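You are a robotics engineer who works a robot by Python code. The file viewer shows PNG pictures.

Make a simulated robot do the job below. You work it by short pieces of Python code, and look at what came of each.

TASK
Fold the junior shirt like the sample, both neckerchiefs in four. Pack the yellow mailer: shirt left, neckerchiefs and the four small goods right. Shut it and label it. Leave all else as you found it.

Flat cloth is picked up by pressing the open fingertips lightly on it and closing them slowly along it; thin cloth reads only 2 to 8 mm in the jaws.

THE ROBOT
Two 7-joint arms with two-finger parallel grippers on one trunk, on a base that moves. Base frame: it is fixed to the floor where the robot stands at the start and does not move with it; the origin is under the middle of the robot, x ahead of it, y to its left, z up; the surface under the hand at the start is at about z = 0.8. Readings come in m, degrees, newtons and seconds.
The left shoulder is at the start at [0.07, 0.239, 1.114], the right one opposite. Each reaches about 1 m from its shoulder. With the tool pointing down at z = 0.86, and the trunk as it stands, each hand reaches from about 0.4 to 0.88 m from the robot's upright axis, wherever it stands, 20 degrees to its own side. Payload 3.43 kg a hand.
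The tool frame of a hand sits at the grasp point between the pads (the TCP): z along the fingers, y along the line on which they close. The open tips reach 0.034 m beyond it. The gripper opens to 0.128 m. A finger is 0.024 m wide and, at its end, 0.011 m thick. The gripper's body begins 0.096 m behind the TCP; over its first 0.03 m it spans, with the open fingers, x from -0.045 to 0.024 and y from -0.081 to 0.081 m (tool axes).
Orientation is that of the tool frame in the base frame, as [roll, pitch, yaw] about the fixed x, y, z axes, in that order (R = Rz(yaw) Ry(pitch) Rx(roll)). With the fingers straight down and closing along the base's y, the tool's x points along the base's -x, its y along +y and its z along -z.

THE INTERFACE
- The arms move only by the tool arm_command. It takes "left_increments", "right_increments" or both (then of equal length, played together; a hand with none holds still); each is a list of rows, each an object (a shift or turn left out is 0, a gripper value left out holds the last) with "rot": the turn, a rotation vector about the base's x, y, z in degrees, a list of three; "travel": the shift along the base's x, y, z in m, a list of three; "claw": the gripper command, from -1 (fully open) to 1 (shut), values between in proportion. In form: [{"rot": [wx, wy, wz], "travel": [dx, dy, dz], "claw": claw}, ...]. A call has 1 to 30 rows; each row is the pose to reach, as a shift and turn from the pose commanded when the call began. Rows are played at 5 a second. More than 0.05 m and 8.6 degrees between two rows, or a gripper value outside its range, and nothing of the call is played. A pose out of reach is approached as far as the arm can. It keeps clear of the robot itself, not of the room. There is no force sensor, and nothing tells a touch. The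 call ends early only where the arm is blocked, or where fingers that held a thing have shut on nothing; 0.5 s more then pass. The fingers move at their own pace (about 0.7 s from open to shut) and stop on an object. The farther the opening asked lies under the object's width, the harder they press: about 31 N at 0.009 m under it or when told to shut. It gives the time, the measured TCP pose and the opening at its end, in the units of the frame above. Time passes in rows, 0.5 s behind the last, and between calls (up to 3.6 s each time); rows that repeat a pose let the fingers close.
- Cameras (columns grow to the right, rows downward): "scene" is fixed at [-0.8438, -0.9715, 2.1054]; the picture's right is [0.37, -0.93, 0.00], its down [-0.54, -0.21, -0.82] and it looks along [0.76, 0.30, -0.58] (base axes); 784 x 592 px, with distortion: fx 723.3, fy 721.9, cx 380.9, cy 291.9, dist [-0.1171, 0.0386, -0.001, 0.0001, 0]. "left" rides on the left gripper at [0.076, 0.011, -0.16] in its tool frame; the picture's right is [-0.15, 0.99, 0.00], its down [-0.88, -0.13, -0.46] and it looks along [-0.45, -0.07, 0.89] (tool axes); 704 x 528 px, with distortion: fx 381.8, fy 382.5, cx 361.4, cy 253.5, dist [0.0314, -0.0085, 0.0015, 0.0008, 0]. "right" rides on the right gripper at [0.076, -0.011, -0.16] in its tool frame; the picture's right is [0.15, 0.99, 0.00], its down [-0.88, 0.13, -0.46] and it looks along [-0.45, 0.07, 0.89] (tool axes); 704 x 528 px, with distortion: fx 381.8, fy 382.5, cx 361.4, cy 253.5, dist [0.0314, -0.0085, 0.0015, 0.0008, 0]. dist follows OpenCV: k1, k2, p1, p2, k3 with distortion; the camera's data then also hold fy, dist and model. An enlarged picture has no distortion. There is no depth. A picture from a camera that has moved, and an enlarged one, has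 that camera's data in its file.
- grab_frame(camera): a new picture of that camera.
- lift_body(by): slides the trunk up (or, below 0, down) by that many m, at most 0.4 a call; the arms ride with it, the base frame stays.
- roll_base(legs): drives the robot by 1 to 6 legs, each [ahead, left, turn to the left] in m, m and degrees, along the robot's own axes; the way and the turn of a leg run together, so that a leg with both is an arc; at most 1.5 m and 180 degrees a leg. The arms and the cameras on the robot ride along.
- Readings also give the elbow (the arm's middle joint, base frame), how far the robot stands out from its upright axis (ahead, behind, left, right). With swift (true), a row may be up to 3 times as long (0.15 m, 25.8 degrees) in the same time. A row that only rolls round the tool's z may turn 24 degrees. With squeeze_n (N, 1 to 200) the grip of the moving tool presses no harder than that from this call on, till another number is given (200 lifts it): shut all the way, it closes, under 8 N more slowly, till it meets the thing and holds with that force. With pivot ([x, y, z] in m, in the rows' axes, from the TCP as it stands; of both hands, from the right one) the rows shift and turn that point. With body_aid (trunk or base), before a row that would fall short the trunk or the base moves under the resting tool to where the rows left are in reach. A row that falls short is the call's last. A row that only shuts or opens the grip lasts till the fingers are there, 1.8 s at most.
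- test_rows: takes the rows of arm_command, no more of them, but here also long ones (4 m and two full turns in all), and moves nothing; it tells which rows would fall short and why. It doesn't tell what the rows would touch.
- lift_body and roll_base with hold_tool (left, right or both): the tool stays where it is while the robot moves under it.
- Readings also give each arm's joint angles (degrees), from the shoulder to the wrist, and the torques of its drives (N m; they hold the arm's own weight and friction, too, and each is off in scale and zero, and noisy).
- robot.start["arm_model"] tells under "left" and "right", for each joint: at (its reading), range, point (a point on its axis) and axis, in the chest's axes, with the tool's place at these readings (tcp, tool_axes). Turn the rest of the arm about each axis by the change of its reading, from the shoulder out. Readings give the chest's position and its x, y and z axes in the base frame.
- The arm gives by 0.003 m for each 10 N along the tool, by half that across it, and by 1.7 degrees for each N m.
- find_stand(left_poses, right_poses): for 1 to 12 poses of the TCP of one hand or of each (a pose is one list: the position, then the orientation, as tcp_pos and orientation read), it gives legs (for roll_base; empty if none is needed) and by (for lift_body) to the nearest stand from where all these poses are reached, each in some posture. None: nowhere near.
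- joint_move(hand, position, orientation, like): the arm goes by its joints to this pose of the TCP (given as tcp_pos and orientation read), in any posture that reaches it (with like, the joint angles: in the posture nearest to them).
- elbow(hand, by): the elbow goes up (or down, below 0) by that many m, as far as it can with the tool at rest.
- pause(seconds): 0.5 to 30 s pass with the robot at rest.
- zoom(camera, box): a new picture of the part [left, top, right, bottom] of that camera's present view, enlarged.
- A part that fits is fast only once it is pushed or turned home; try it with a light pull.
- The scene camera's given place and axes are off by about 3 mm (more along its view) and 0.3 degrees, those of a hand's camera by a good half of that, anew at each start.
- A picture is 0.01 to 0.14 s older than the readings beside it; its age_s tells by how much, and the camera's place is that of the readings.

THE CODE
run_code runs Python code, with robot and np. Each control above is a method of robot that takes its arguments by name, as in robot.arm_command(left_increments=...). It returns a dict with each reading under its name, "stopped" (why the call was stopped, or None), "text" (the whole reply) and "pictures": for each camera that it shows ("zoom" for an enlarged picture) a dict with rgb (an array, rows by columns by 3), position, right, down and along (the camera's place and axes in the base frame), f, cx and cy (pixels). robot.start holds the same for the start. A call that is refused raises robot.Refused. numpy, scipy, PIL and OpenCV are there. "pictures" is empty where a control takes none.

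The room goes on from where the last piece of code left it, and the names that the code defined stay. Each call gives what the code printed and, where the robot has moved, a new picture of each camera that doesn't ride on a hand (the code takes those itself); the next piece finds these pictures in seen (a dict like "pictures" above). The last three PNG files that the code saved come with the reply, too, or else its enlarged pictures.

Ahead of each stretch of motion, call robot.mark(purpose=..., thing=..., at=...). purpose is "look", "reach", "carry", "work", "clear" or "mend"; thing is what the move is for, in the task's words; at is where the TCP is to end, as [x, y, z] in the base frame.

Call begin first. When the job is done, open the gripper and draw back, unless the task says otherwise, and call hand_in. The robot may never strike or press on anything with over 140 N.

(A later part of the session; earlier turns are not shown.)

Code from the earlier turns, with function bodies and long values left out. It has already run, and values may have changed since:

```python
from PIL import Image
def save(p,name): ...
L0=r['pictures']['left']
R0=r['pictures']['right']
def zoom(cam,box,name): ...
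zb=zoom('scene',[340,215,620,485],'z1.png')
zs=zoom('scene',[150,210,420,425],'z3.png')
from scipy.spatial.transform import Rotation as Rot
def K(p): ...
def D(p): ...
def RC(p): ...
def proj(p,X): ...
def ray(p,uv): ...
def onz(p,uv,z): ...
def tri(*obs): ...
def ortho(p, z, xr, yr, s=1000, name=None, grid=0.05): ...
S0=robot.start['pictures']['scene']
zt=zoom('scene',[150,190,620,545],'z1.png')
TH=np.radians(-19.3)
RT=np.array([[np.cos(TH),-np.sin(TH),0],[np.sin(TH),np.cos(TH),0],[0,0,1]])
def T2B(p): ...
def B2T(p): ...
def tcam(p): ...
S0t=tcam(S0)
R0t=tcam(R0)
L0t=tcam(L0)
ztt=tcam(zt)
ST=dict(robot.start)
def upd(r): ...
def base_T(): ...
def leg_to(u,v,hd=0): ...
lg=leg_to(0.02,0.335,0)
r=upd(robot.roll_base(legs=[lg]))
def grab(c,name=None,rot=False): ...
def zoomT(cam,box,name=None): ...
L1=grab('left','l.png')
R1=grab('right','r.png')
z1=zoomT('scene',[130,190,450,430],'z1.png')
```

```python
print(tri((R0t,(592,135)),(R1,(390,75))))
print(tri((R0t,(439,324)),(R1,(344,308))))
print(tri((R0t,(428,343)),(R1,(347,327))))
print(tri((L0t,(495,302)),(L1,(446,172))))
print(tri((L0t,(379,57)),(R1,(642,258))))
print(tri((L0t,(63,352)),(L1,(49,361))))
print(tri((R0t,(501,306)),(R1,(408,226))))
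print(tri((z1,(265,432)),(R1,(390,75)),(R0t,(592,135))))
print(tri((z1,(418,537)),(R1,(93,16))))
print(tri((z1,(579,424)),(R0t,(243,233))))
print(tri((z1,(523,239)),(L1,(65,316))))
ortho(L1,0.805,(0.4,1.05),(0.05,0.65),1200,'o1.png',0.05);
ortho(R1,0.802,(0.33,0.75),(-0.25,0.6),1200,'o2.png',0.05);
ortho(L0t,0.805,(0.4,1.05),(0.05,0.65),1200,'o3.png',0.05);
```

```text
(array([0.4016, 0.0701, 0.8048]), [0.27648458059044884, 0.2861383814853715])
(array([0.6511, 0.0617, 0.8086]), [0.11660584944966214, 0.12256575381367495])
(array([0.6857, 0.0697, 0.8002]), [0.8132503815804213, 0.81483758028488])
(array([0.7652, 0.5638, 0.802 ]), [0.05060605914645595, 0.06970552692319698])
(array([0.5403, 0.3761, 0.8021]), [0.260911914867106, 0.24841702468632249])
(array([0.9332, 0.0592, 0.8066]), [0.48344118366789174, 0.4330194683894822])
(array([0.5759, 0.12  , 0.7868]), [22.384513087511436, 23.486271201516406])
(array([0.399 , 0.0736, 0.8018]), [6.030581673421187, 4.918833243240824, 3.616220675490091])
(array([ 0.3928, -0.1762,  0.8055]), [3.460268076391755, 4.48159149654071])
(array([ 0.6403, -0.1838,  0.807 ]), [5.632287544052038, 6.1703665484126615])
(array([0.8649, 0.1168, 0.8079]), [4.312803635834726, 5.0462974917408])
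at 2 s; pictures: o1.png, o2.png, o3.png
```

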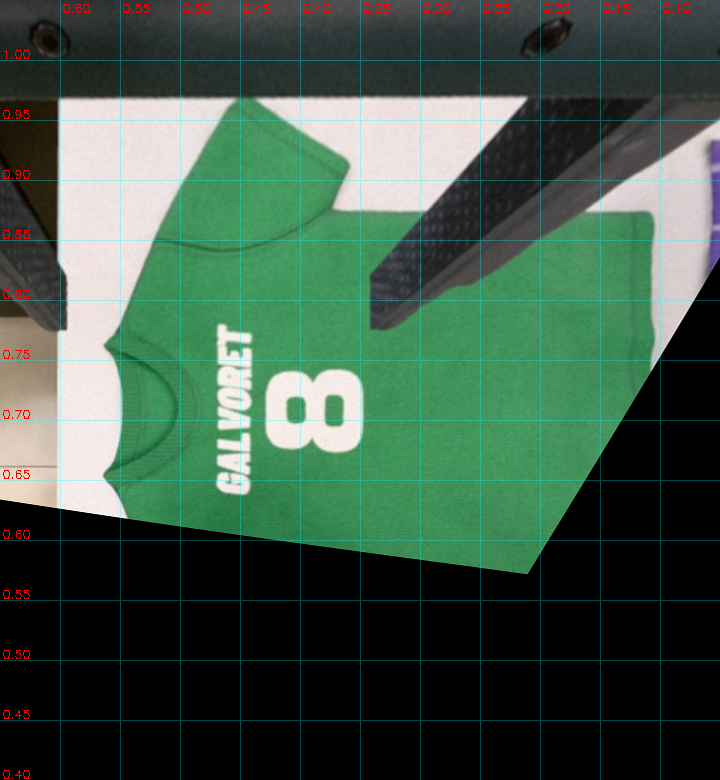

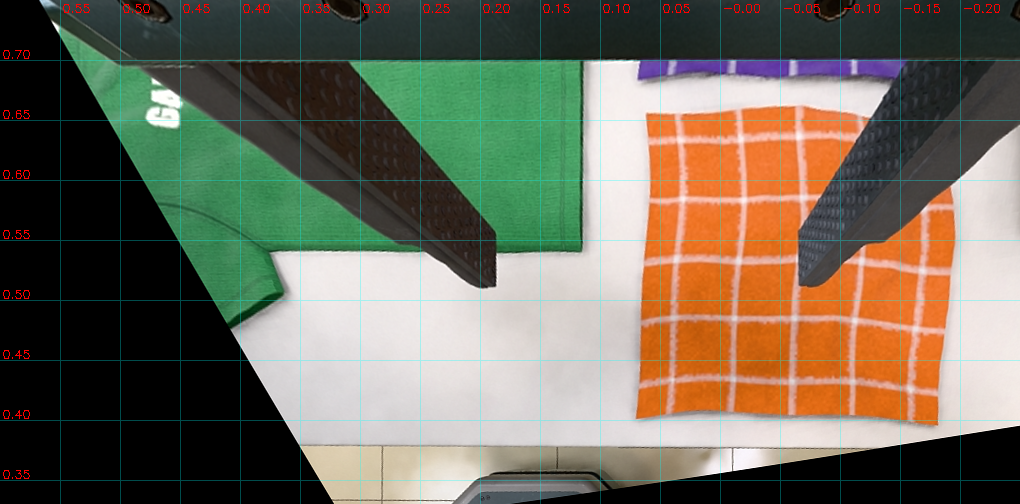

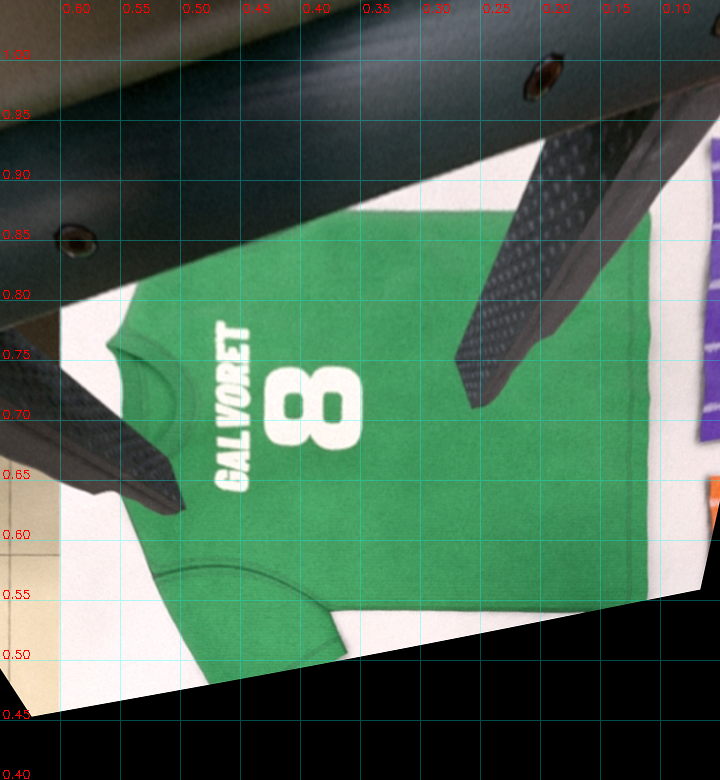

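```python
from scipy.spatial.transform import Slerp
RD=np.diag([-1.,1,-1])
def Rx(a): return Rot.from_euler('x',a,degrees=True).as_matrix()
def Ry(a): return Rot.from_euler('y',a,degrees=True).as_matrix()
def Rz(a): return Rot.from_euler('z',a,degrees=True).as_matrix()
def ori(yaw=0,fwd=0,left=0):
    # fingers down, spun by yaw; then tips lean ahead (+u) by fwd and to the left (+v) by left
    return Rx(left)@Ry(-fwd)@Rz(yaw)@RD
def meas(h):
    return B2T(ST[h+'_tcp_pos']), RT.T@Rot.from_euler('xyz',ST[h+'_orientation'],degrees=True).as_matrix()
CMD={}
def sync(hs=('left','right')):
    for h in hs:
        p,R=meas(h); w=CMD[h][2] if h in CMD else 0.128
        CMD[h]=(p,R,w)
sync()
def claw(w): return float(np.clip(1-w/0.064,-1,1))
def seg(a,b,n,ease=False):
    out=[]; rv=Rot.from_matrix(b[1]@a[1].T).as_rotvec()
    for i in range(1,n+1):
        t=i/n
        if ease: t=0.5*t+0.5*(3*t*t-2*t**3)
        out.append((a[0]+(b[0]-a[0])*t,Rot.from_rotvec(rv*t).as_matrix()@a[1],a[2]+(b[2]-a[2])*t))
    return out
def nneed(a,b,step=0.04,ang=7):
    return max(1,int(np.ceil(max(np.linalg.norm(b[0]-a[0])/step,np.degrees(Rot.from_matrix(b[1]@a[1].T).magnitude())/ang))))
def fill(prev,w):
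    p,R,ww=(list(w)+[None]*3)[:3]
    return (prev[0] if p is None else np.array(p,float), prev[1] if R is None else R, prev[2] if ww is None else ww)
def plan(L=None,R=None,step=0.04,ang=7,ns=None):
    W={h:w for h,w in (('left',L),('right',R)) if w is not None}
    cur={h:CMD[h] for h in W}; P={h:[] for h in W}
    for i in range(len(list(W.values())[0])):
        nx={h:fill(cur[h],W[h][i]) for h in W}
        n=max(nneed(cur[h],nx[h],step,ang) for h in W)
        if ns is not None and ns[i]: n=max(ns[i],max(nneed(cur[h],nx[h],0.049,8.4) for h in W))
        for h in W: P[h]+=seg(cur[h],nx[h],n)
        cur=nx
    return P
def rows_of(h,poses,start=None):
    p0,R0_,_=start or CMD[h]
    return [dict(travel=T2B(p-p0).tolist(),rot=T2B(Rot.from_matrix(R@R0_.T).as_rotvec(degrees=True)).tolist(),claw=claw(w)) for p,R,w in poses]
def test(P):
    n=len(list(P.values())[0]); k=int(np.ceil(n/30)); idx=list(range(n-1,-1,-k))[::-1]
    r=robot.test_rows(**{h+'_increments':rows_of(h,[P[h][i] for i in idx]) for h in P}); print(r['text']); return r
def status(hs=('left','right')):
    for h in hs:
        p,R=meas(h); print(h,'tcp',p,'err mm',np.round((p-CMD[h][0])*1000,1),'rot err',np.round(Rot.from_matrix(R@CMD[h][1].T).as_rotvec(degrees=True),1),'w',ST[h+'_width'],'q',ST[h+'_joint angles'],'tq',ST[h+'_joint torques'])
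    print('t',ST['time_s'],'chest z',ST['chest position'][2])
LAST=None
def play(P,quiet=False,**kw):
    global LAST
    n=len(list(P.values())[0]); k=int(np.ceil(n/30)); m=int(np.ceil(n/k))
    for i in range(0,n,m):
        r=upd(robot.arm_command(**{h+'_increments':rows_of(h,P[h][i:i+m]) for h in P},**kw)); LAST=r
        for h in P: CMD[h]=P[h][i:i+m][-1]
        if r.get('stopped') or 'short' in r['text']:
            print(r['text']); status(list(P)); sync(list(P)); return False
    if not quiet: status(list(P))
    return True
def go(L=None,R=None,step=0.04,ang=7,ns=None,quiet=False,**kw): return play(plan(L,R,step,ang,ns),quiet,**kw)
def mark(purpose,thing,at): robot.mark(purpose=purpose,thing=thing,at=T2B(at).tolist())
P=plan(L=[([0.813,0.525,0.865],ori(0,0,-3),0.05)],R=[([0.813,0.118,0.865],ori(0,0,3),0.05)])
test(P)
```

```text
every row is in reach
at 2 s; pictures: scene
```

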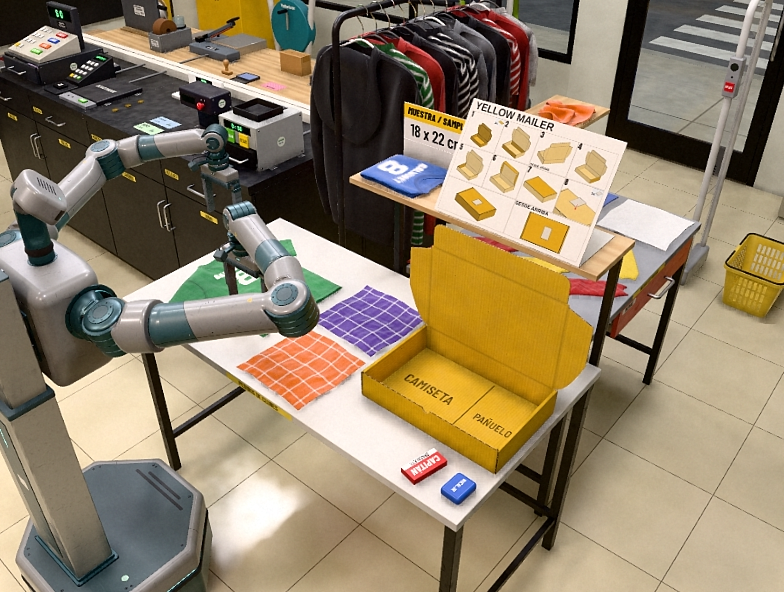

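```python
mark('reach','junior shirt',[0.813,0.525,0.865])
play(P)
L2=grab('left','l.png'); R2=grab('right','r.png')
z1=zoomT('scene',[230,200,400,330],'z1.png')
```

```text
left tcp [0.813  0.5274 0.865 ] err mm [-0.   2.4  0. ] rot err [0.1 0.  0.1] w 0.05 q [91.2, 19.9, -93.6, 52.1, 95.2, -86.3, 31.8] tq [23.04, -0.09, 8.2, 0.57, -0.35, 0.19, 0.04]
right tcp [0.8135 0.1204 0.8656] err mm [0.5 2.4 0.6] rot err [-0.2 -0.1  0.2] w 0.05 q [91.2, 22.4, -93.5, 53.4, -85.1, 86.4, -149.1] tq [33.01, -0.63, 7.42, -0.46, 0.09, 0.08, -0.02]
t 5.6 chest z 1.1081
at 6 s; pictures: scene, l.png, r.png, z1.png
```

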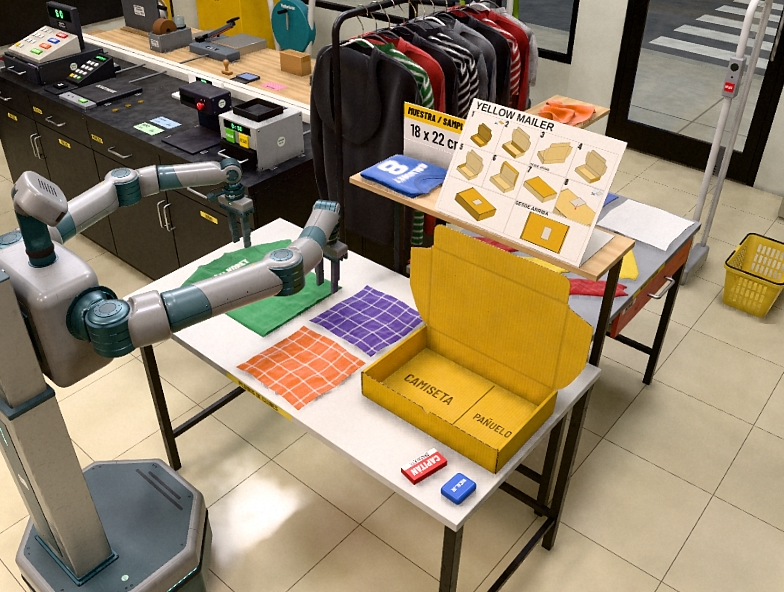

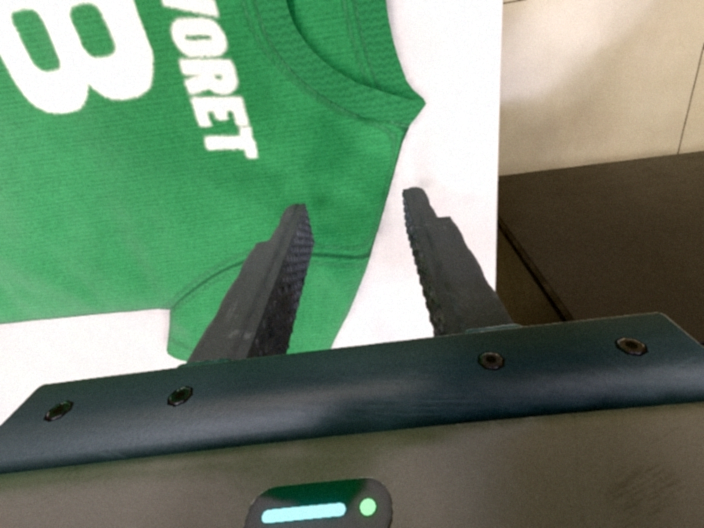

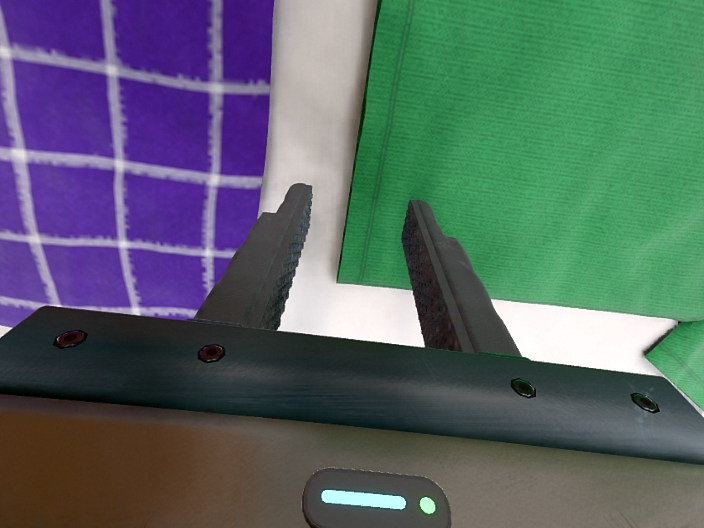

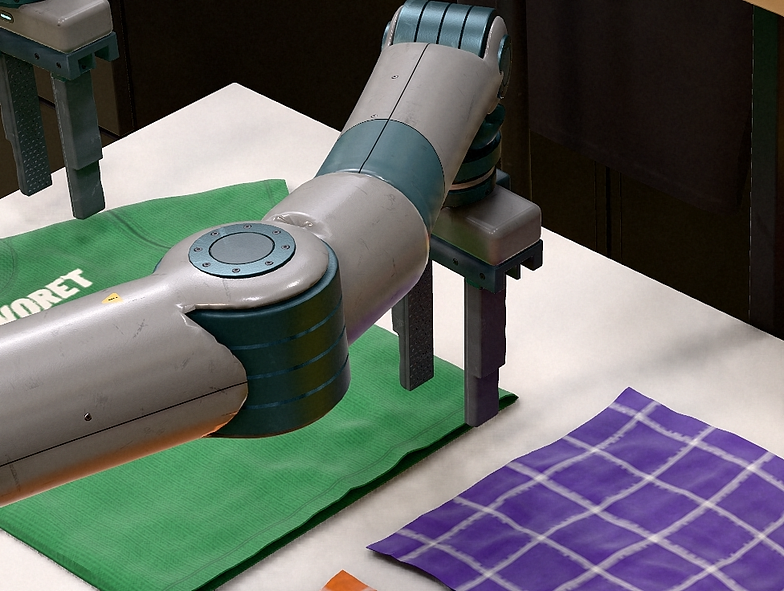

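```python
print(tri((L0t,(495,302)),(L1,(446,172)),(L2,(425,102))))
print(tri((L1,(286,290)),(L2,(171,308)),(R2,(678,321))))
print(tri((L1,(280,318)),(R2,(644,355))))
print(tri((L1,(65,316)),(R2,(337,283))))
print('shoulder',[onz(L2,uv,0.806) for uv in [(396,170),(384,210),(370,256)]])
print('hem',[onz(R2,uv,0.806) for uv in [(360,130),(350,200),(338,280)]])
z=zoomT('right',[250,120,470,300],'z1.png')
z=zoomT('scene',[250,280,350,345],'z2.png')
```

```text
(array([0.764 , 0.5641, 0.8031]), [0.9335390431338141, 0.924438460277523, 3.871275146879784])
(array([0.8784, 0.373 , 0.801 ]), [0.14846494343306021, 0.3805405881545055, 0.12919436559284422])
(array([0.9113, 0.3589, 0.806 ]), [1.2969580645518966, 2.0203627156558364])
(array([0.8706, 0.1145, 0.8105]), [0.5480945616948778, 0.9586884600751732])
shoulder [array([0.7964, 0.5463, 0.806 ]), array([0.8199, 0.5366, 0.806 ]), array([0.8501, 0.5239, 0.806 ])]
hem [array([0.7737, 0.1154, 0.806 ]), array([0.8147, 0.1154, 0.806 ]), array([0.8717, 0.1152, 0.806 ])]
at 6 s; pictures: z1.png, z2.png
```

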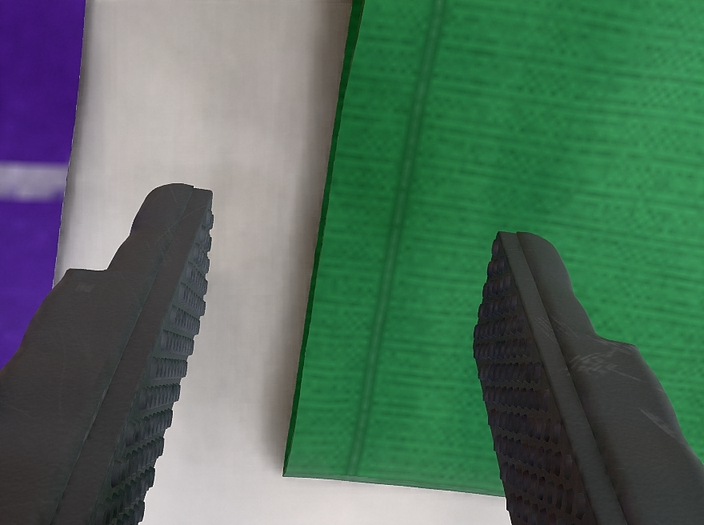

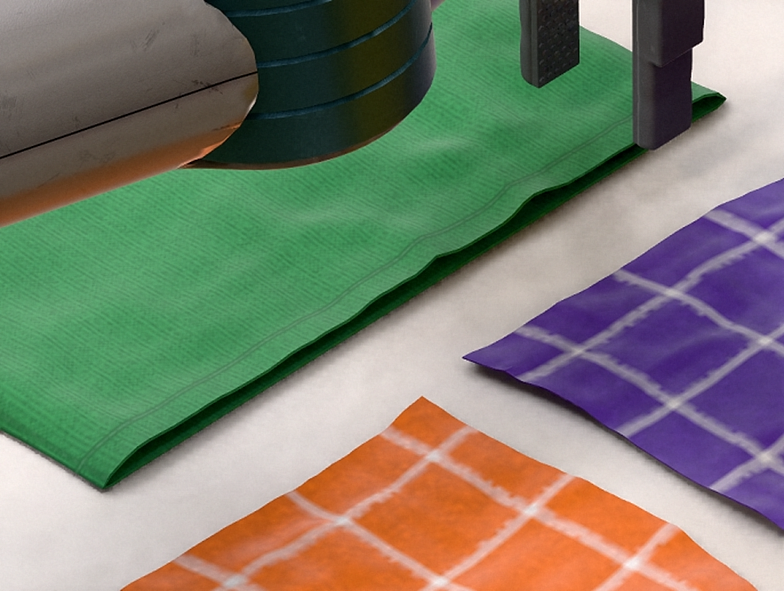

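```python
mark('reach','junior shirt',[0.813,0.527,0.834])
go(L=[([0.813,0.526,0.842],None,None),([0.813,0.526,0.834],None,None)],R=[([0.813,0.121,0.842],None,None),([0.813,0.121,0.834],None,None)],ns=[2,2])
zl=zoomT('left',[230,100,490,320],'z1.png'); zr=zoomT('right',[230,100,490,320],'z2.png')
z=zoomT('scene',[290,255,370,320],'z3.png')
```

```text
left tcp [0.8125 0.5283 0.8359] err mm [-0.5  2.3  1.9] rot err [0.2 0.  0.1] w 0.05 q [88.7, 19.8, -93.5, 51.7, 93.8, -84.4, 31.6] tq [21.06, -0.7, 6.86, 0.12, -0.48, 0.31, -0.08]
right tcp [0.8132 0.123  0.8359] err mm [0.2 2.  1.9] rot err [-0.2 -0.2  0.2] w 0.05 q [88.9, 21.9, -93.9, 52.9, -86.1, 84.2, -149.2] tq [31.54, -0.94, 6.4, -0.95, 0.08, 0.02, -0.13]
t 6.9 chest z 1.1082
at 7 s; pictures: scene, z1.png, z2.png, z3.png
```

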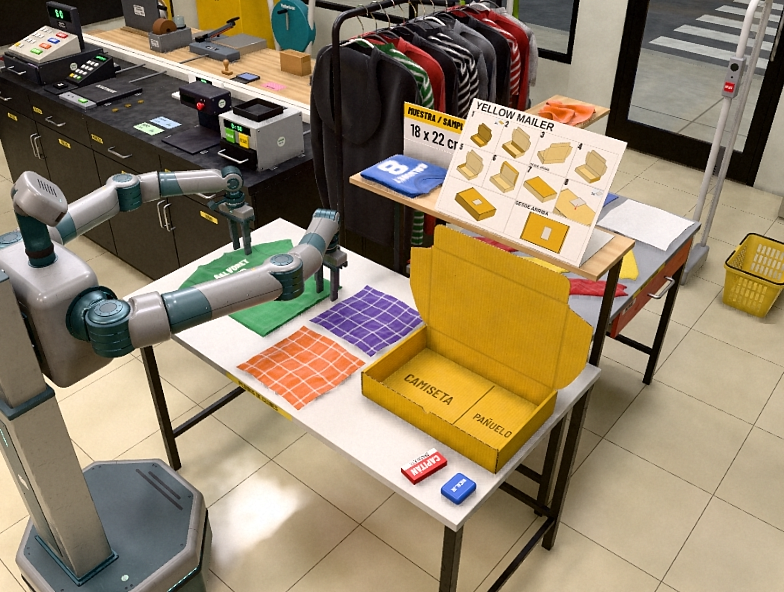

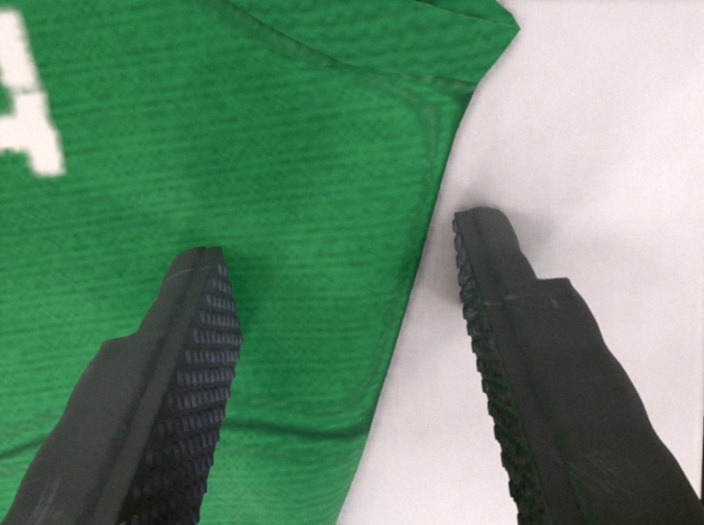

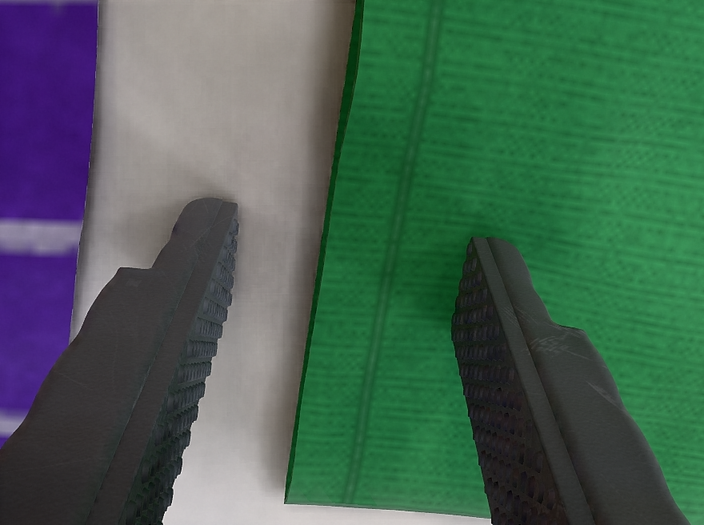

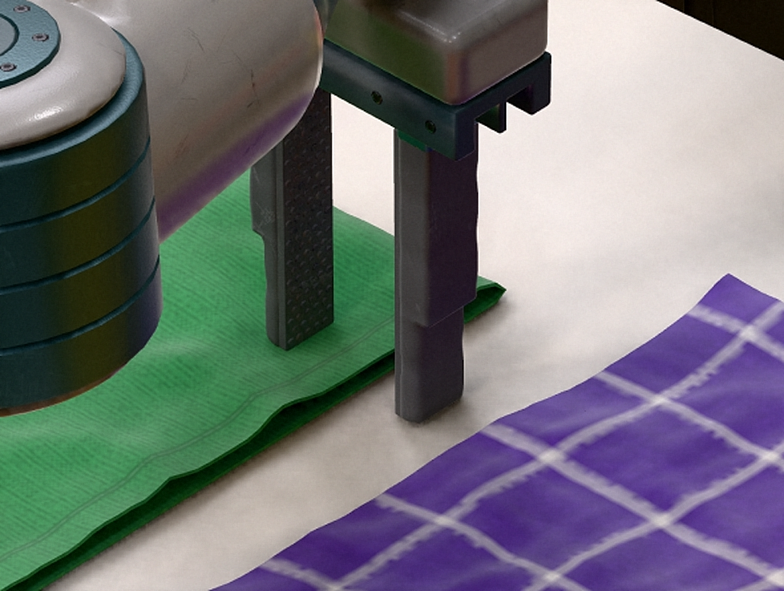

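```python
mark('work','junior shirt',[0.813,0.505,0.832])
go(L=[([0.813,0.5255,0.8325],None,0.05),([0.813,0.5085,0.832],None,0.016),([0.813,0.504,0.832],None,0.0),(None,None,0.0)],
   R=[([0.813,0.1215,0.8325],None,0.05),([0.813,0.1385,0.832],None,0.016),([0.813,0.143,0.832],None,0.0),(None,None,0.0)],ns=[1,6,1,1])
zl=zoomT('left',[230,100,490,320],'z1.png'); zr=zoomT('right',[230,100,490,320],'z2.png')
z=zoomT('scene',[290,255,370,320],'z3.png')
```

```text
left tcp [0.8127 0.5076 0.836 ] err mm [-0.3  3.6  4. ] rot err [ 0.  -0.3  0.1] w 0.0067 q [88.5, 18.0, -93.0, 51.2, 93.4, -84.3, 32.8] tq [18.78, -1.73, 6.44, 0.94, -0.02, 0.32, 0.05]
right tcp [0.8132 0.1445 0.8361] err mm [0.2 1.5 4.1] rot err [-0.1 -0.2 -0.1] w 0.0063 q [88.8, 20.0, -93.7, 52.3, -86.1, 84.1, -147.5] tq [29.15, -0.97, 5.28, 0.32, 0.27, -0.19, -0.05]
t 8.9 chest z 1.1082
at 9 s; pictures: scene, z1.png, z2.png, z3.png
```

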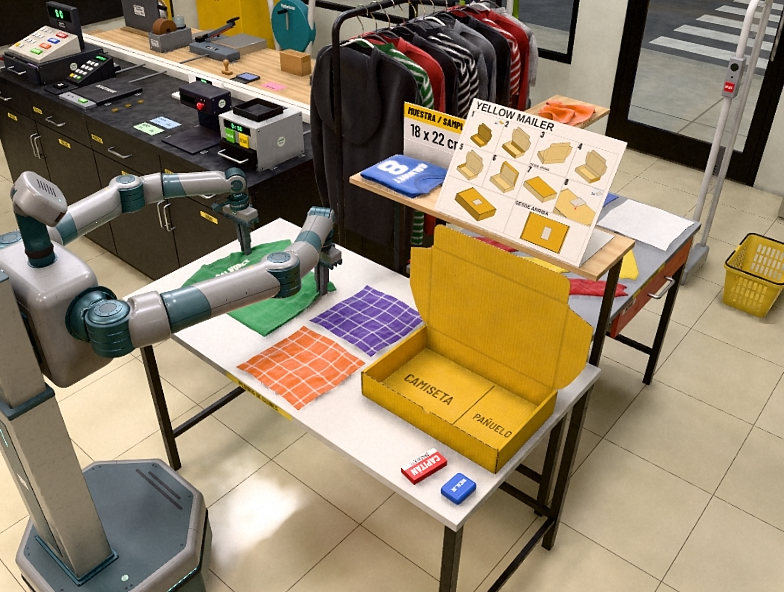

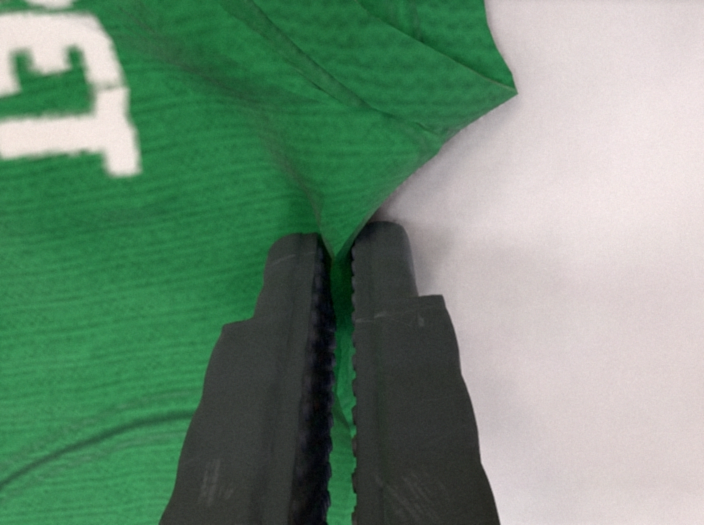

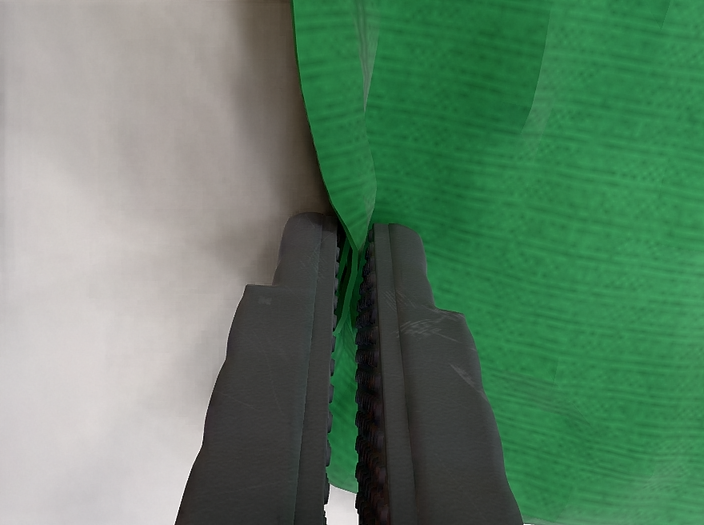

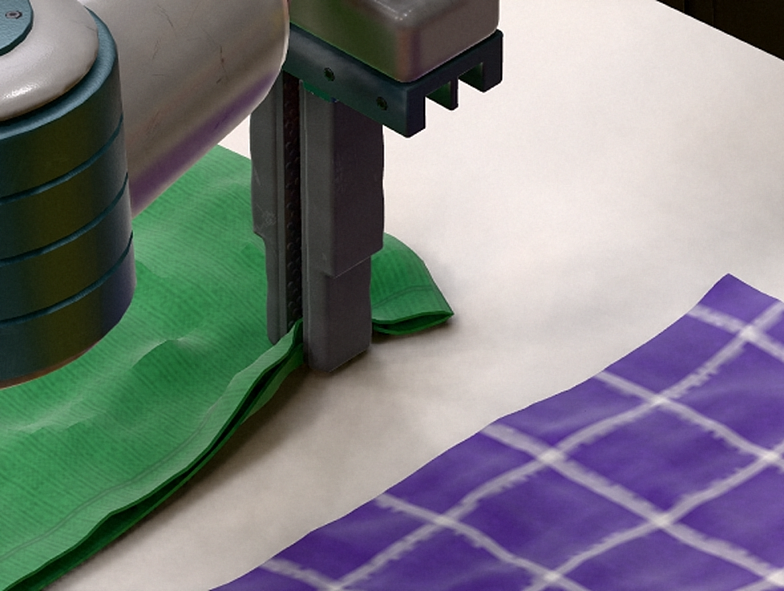

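```python
mark('work','junior shirt',[0.82,0.508,0.96])
go(L=[([0.815,0.506,0.87],ori(0,3,-3),0),([0.82,0.508,0.96],ori(0,10,-5),0)],R=[([0.815,0.141,0.87],ori(0,3,3),0),([0.82,0.139,0.96],ori(0,10,5),0)],ns=[2,3])
L3=grab('left','l.png'); R3=grab('right','r.png')
z=zoomT('scene',[160,150,400,350],'z3.png')
```

```text
left tcp [0.8187 0.5112 0.9611] err mm [-1.3  3.2  1.1] rot err [-0.1  0.3 -0.1] w 0.003 q [98.4, 23.8, -92.2, 62.8, 94.0, -83.6, 39.2] tq [22.34, -0.36, 9.11, -0.05, -0.49, 0.26, -0.03]
right tcp [0.8197 0.1412 0.961 ] err mm [-0.3  2.2  1. ] rot err [0.  0.4 0.1] w 0.003 q [98.0, 25.7, -91.3, 63.5, -86.8, 84.3, -141.3] tq [32.35, -0.25, 9.0, -0.56, -0.08, -0.13, -0.09]
t 11.3 chest z 1.1078
at 12 s; pictures: scene, l.png, r.png, z3.png
```

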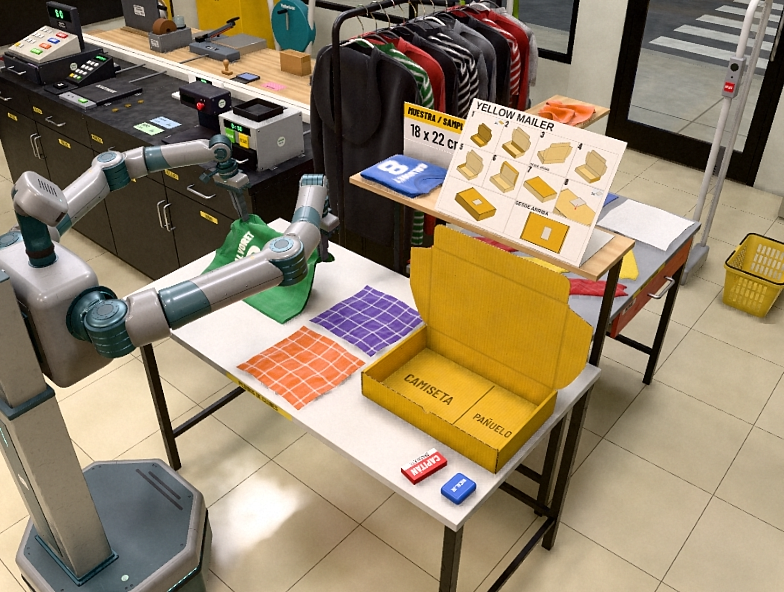

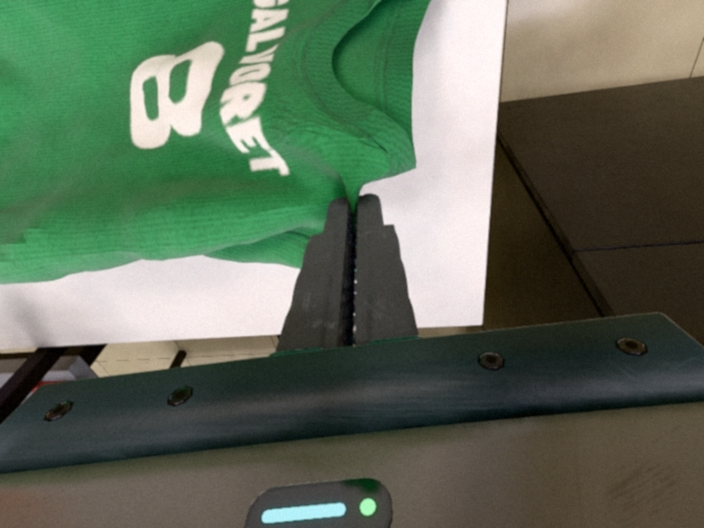

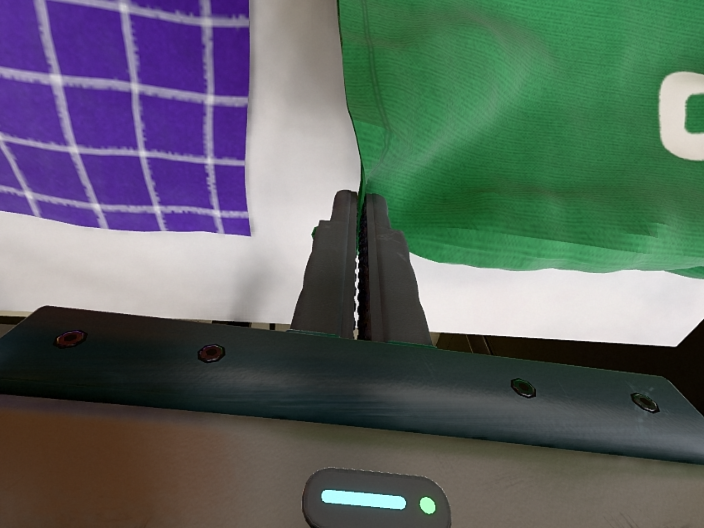

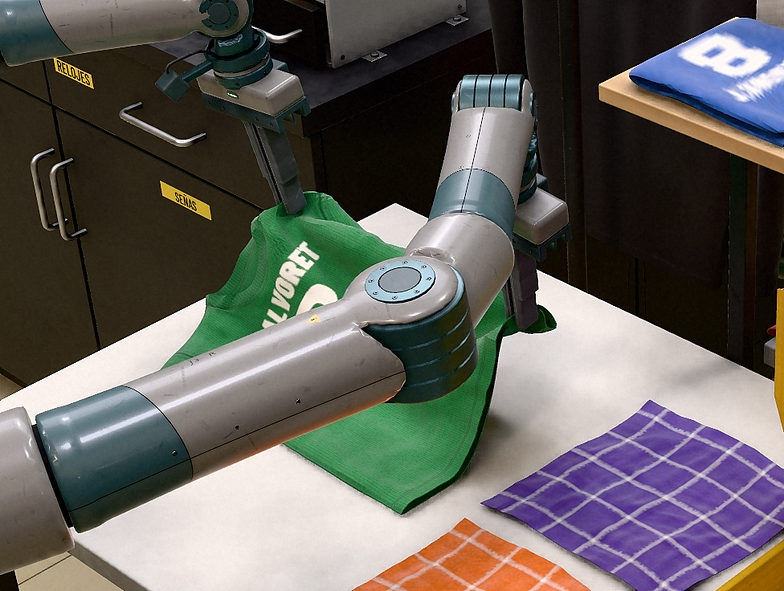

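```python
def tip(p,R,w=None): return (np.array(p,float)-0.034*R[:,2],R,w)
def tipnow(h):
    p,R=meas(h); return p+0.034*R[:,2]
P=plan(L=[tip([0.85,0.514,1.08],ori(0,25,-6),0),tip([0.88,0.516,1.195],ori(0,38,-6),0)],R=[tip([0.85,0.133,1.08],ori(0,25,6),0),tip([0.88,0.131,1.195],ori(0,38,6),0)],step=0.035)
r=test(P)
if 'every row' in r['text']:
    mark('work','junior shirt',P['left'][-1][0]); play(P)
    L3=grab('left','l.png'); R3=grab('right','r.png')
    z=zoomT('scene',[160,110,420,330],'z3.png')
```

```text
every row is in reach
left tcp [0.8577 0.5214 1.2225] err mm [-1.4  2.6  0.9] rot err [-0.5 -0.1 -0.1] w 0.0033 q [114.7, 25.1, -86.8, 63.9, 84.2, -78.8, 42.1] tq [20.76, -0.39, 8.47, -1.81, -1.61, 0.4, -0.04]
right tcp [0.8583 0.1315 1.2234] err mm [-0.8  3.3  1.8] rot err [ 0.   0.2 -0. ] w 0.003 q [114.5, 26.6, -86.0, 64.1, -96.5, 79.9, -138.9] tq [29.93, 0.28, 7.33, -2.17, -1.02, -0.33, 0.05]
t 14.7 chest z 1.108
at 16 s; pictures: scene, l.png, r.png, z3.png
```

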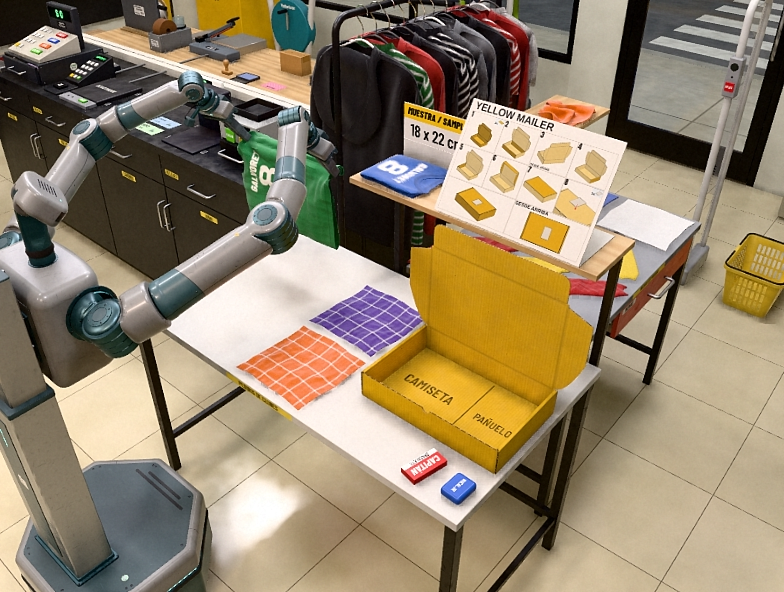

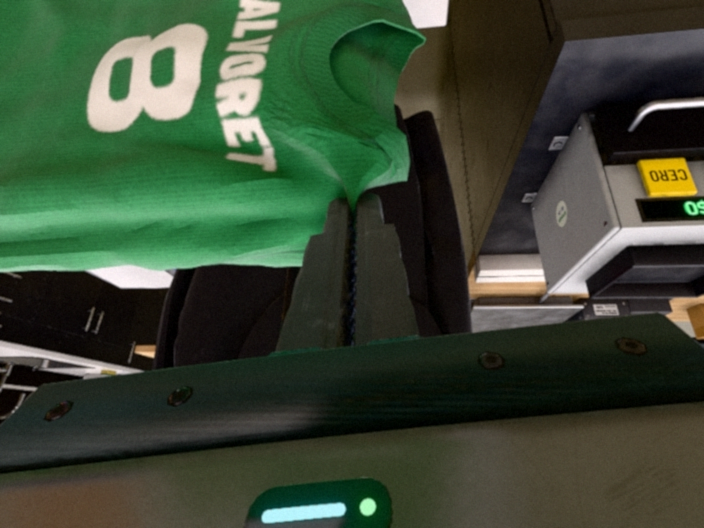

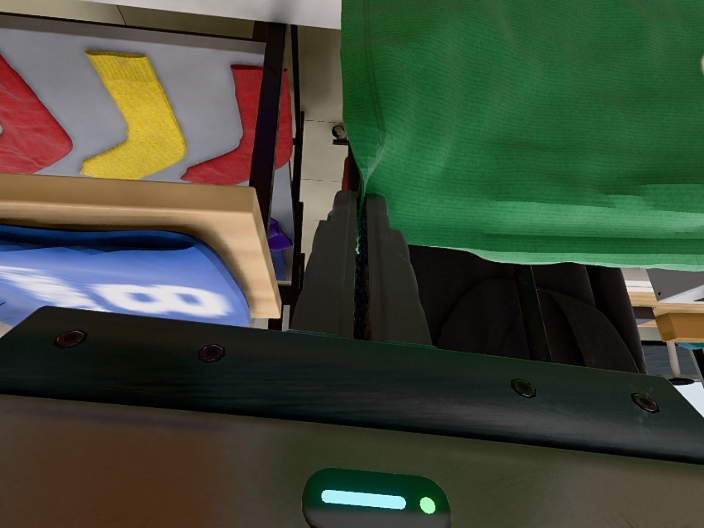

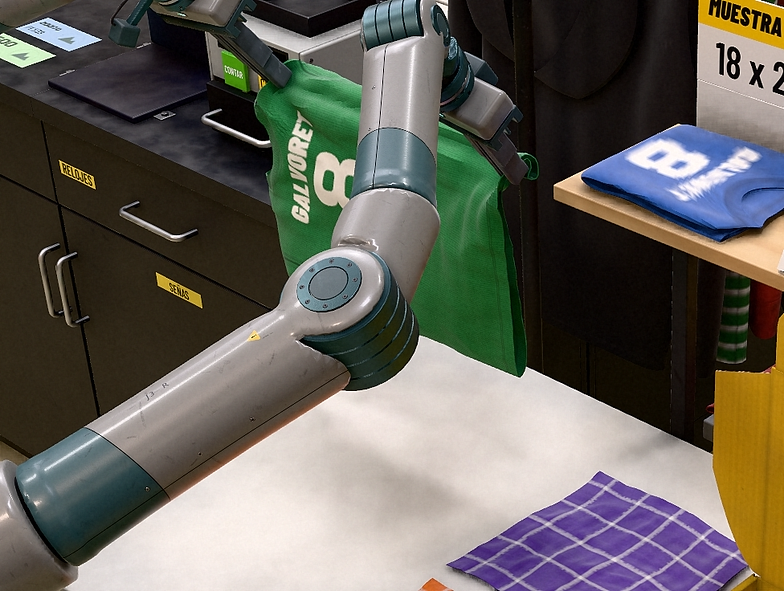

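```python
way=[(0.83,1.15,33),(0.745,1.075,26),(0.62,0.945,16),(0.52,0.85,8),(0.485,0.822,4)]
P=plan(L=[tip([u,0.518,z],ori(0,f,-5),0) for u,z,f in way],R=[tip([u,0.131,z],ori(0,f,5),0) for u,z,f in way],step=0.032)
r=test(P)
if 'every row' in r['text']:
    mark('work','junior shirt',P['left'][-1][0]); play(P)
    L3=grab('left','l.png'); R3=grab('right','r.png')
    z=zoomT('scene',[130,190,370,370],'z3.png')
```

```text
every row is in reach
left tcp [0.4815 0.5236 0.8582] err mm [-1.1  2.6  2.4] rot err [-0.5 -0.5  0.2] w 0.0033 q [94.2, 49.1, -98.0, 133.9, 84.4, -78.7, 85.4] tq [13.79, 0.14, 8.23, 0.49, -0.36, -0.25, -0.13]
right tcp [0.4825 0.1307 0.858 ] err mm [-0.1  2.7  2.2] rot err [-0.  -0.2  0. ] w 0.003 q [93.5, 51.1, -97.2, 134.0, -95.3, 79.8, -96.2] tq [19.98, 0.38, 7.84, -0.01, -0.08, 0.54, -0.05]
t 20.5 chest z 1.109
at 20 s; pictures: scene, l.png, r.png, z3.png
```

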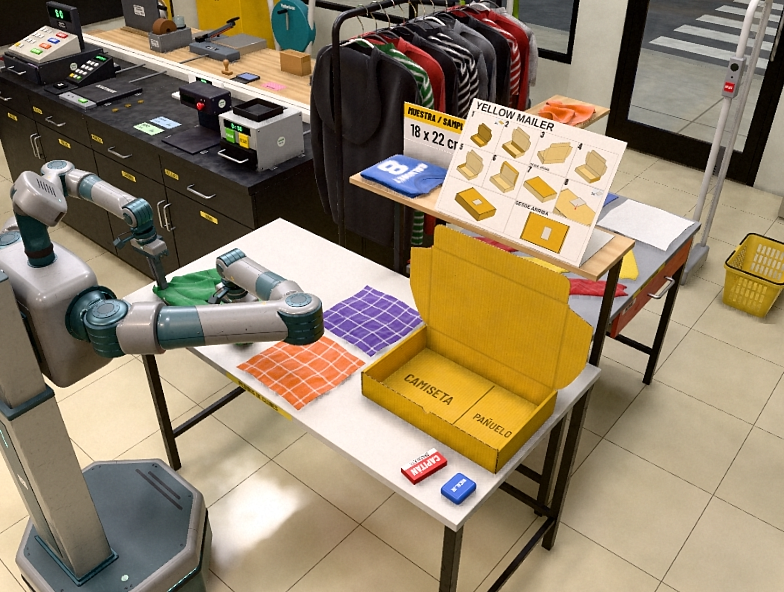

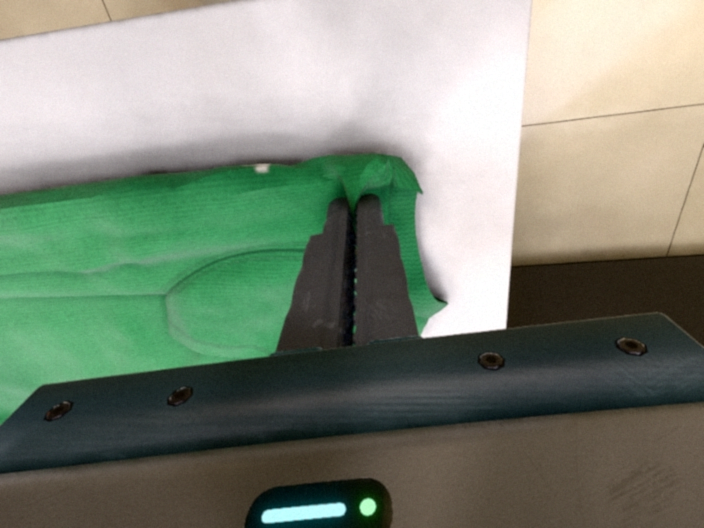

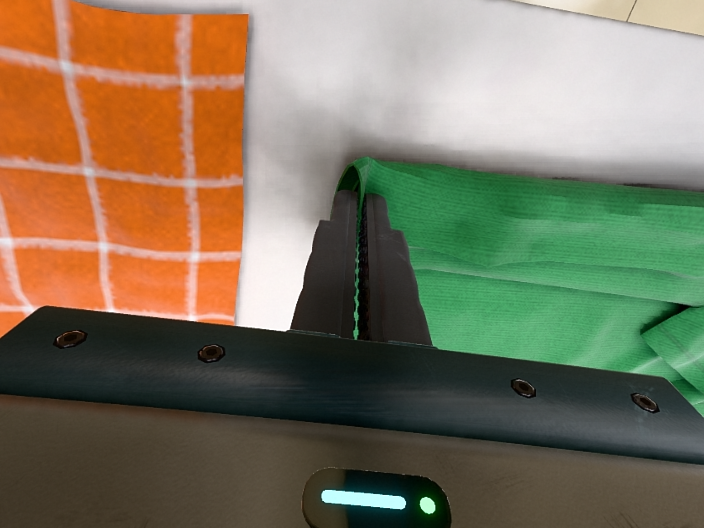

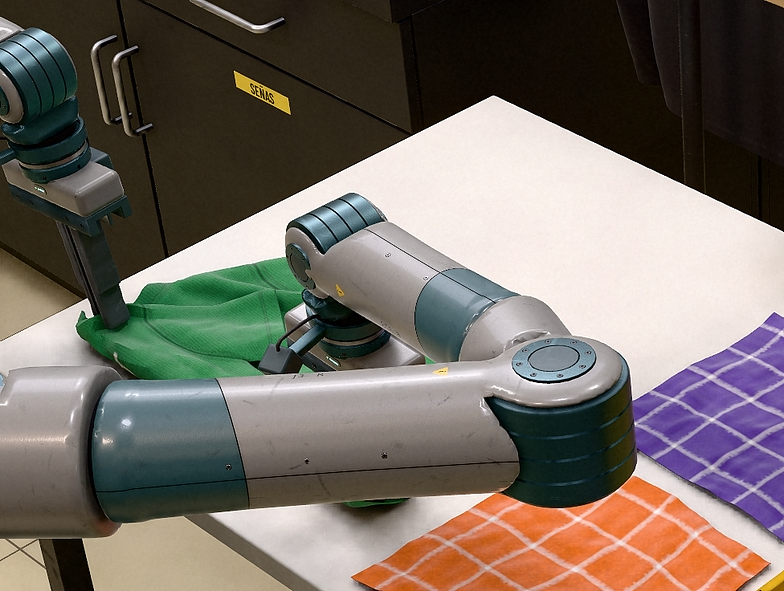

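```python
ortho(L3,0.815,(0.38,0.75),(0.1,0.65),1500,'o1.png',0.05);
ortho(R3,0.815,(0.38,0.75),(0.0,0.55),1500,'o2.png',0.05);
z=zoomT('left',[200,100,480,310],'z3.png')
```

```text
at 20 s; pictures: o1.png, o2.png, z3.png
```

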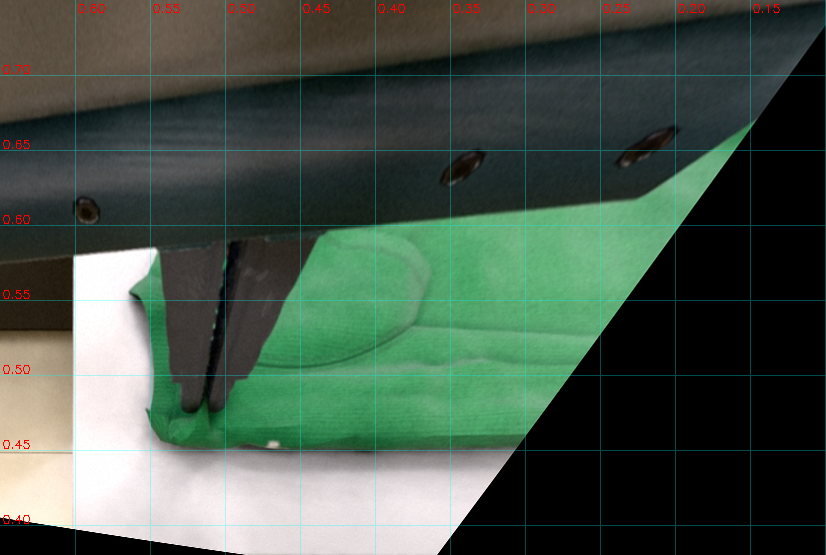

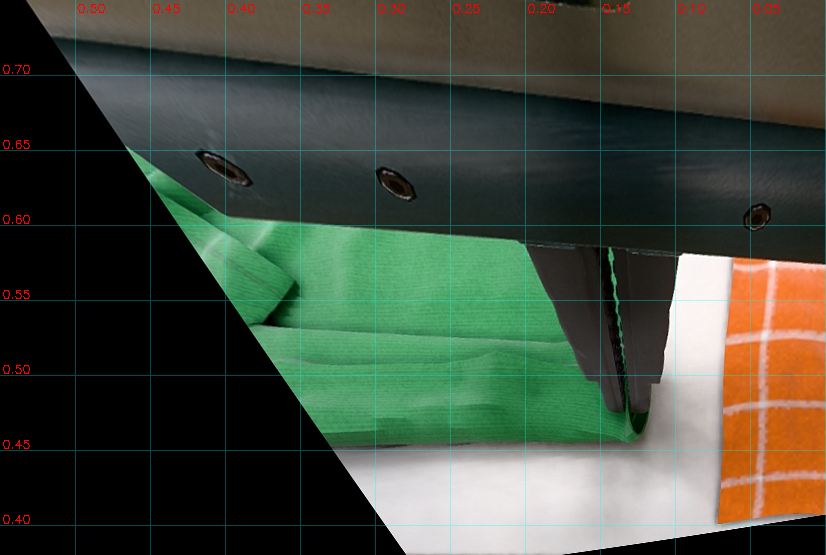

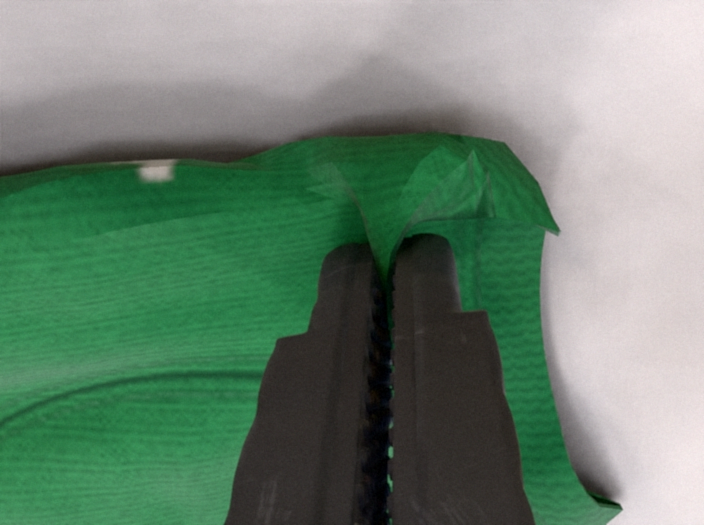

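```python
for f in (40,55,68):
    for du in (0,0.1,0.2):
        way=[(0.50+du,0.87,f*0.6),(0.44+du,0.84,f)]
        P=plan(L=[tip([u,0.518,z],ori(0,f_,-5),0) for u,z,f_ in way],R=[tip([u,0.131,z],ori(0,f_,5),0) for u,z,f_ in way],step=0.032)
        print(f,du); r=test(P)
```

```text
40 0
left hand would fall short: row 3, 4, 5, 6 (row 3: joint 4 at its end (1 is at the shoulder); short by 0.008 m and 4.0 degrees; the last pose is in reach with the trunk moved by 0.2 m; with body_aid the robot looks for a place from which the rows are in reach)
right hand would fall short: row 3, 4, 5, 6 (row 3: joint 4 at its end (1 is at the shoulder); short by 0.009 m and 4.0 degrees; the last pose is in reach with the trunk moved by 0.2 m; with body_aid the robot looks for a place from which the rows are in reach)
40 0.1
left hand would fall short: row 7 (row 7: joint 4 at its end (1 is at the shoulder); short by 0.023 m and 5.0 degrees; the last pose is in reach with the trunk moved by 0.1 m; with body_aid the robot looks for a place from which the rows are in reach)
right hand would fall short: row 7 (row 7: joint 4 at its end (1 is at the shoulder); short by 0.024 m and 5.0 degrees; the last pose is in reach with the trunk moved by 0.1 m; with body_aid the robot looks for a place from which the rows are in reach)
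40 0.2
every row is in reach
55 0
left hand would fall short: row 4, 5, 6, 7, 8, 9 (row 4: joint 4 at its end (1 is at the shoulder); short by 0.011 m and 7.0 degrees; the last pose is in reach with the trunk moved by 0.2 m; with body_aid the robot looks for a place from which the rows are in reach)
right hand would fall short: row 3, 4, 5, 6, 7, 8, 9 (row 3: joint 4 at its end (1 is at the shoulder); short by 0.004 m and 3.0 degrees; the last pose is in reach with the trunk moved by 0.2 m; with body_aid the robot looks for a place from which the rows are in reach)
55 0.1
left hand would fall short: row 7, 8, 9 (row 7: joint 4 at its end (1 is at the shoulder); short by 0.011 m and 3.0 degrees; the last pose is in reach with the trunk moved by 0.1 m; with body_aid the robot looks for a place from which the rows are in reach)
right hand would fall short: row 7, 8, 9 (row 7: joint 4 at its end (1 is at the shoulder); short by 0.012 m and 3.0 degrees; the last pose is in reach with the trunk moved by 0.15 m; with body_aid the robot looks for a place from which the rows are in reach)
55 0.2
every row is in reach
68 0
left hand would fall short: row 3, 4, 5, 6, 7, 8, 9, 10 (row 3: joint 4 at its end (1 is at the shoulder); short by 0.004 m and 3.0 degrees; the last pose is in reach with the trunk moved by 0.15 m; with body_aid the robot looks for a place from which the rows are in reach)
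right hand would fall short: row 3, 4, 5, 6, 7, 8, 9, 10 (row 3: joint 4 at its end (1 is at the shoulder); short by 0.004 m and 4.0 degrees; the last pose is in reach with the trunk moved by 0.15 m; with body_aid the robot looks for a place from which the rows are in reach)
68 0.1
left hand would fall short: row 7, 8, 9, 10 (row 7: joint 4 at its end (1 is at the shoulder); short by 0.008 m and 3.0 degrees; the last pose is in reach with the trunk moved by 0.1 m; with body_aid the robot looks for a place from which the rows are in reach)
right hand would fall short: row 7, 8, 9, 10 (row 7: joint 4 at its end (1 is at the shoulder); short by 0.009 m and 3.0 degrees; the last pose is in reach with the trunk moved by 0.1 m; with body_aid the robot looks for a place from which the rows are in reach)
68 0.2
right hand would fall short: row 10, 11 (row 10: joint 5 at its end (1 is at the shoulder); short by 0.013 m and 4.0 degrees; another posture of the arm reaches the last pose; with body_aid the robot looks for a place from which the rows are in reach)
at 20 s; pictures: scene
```

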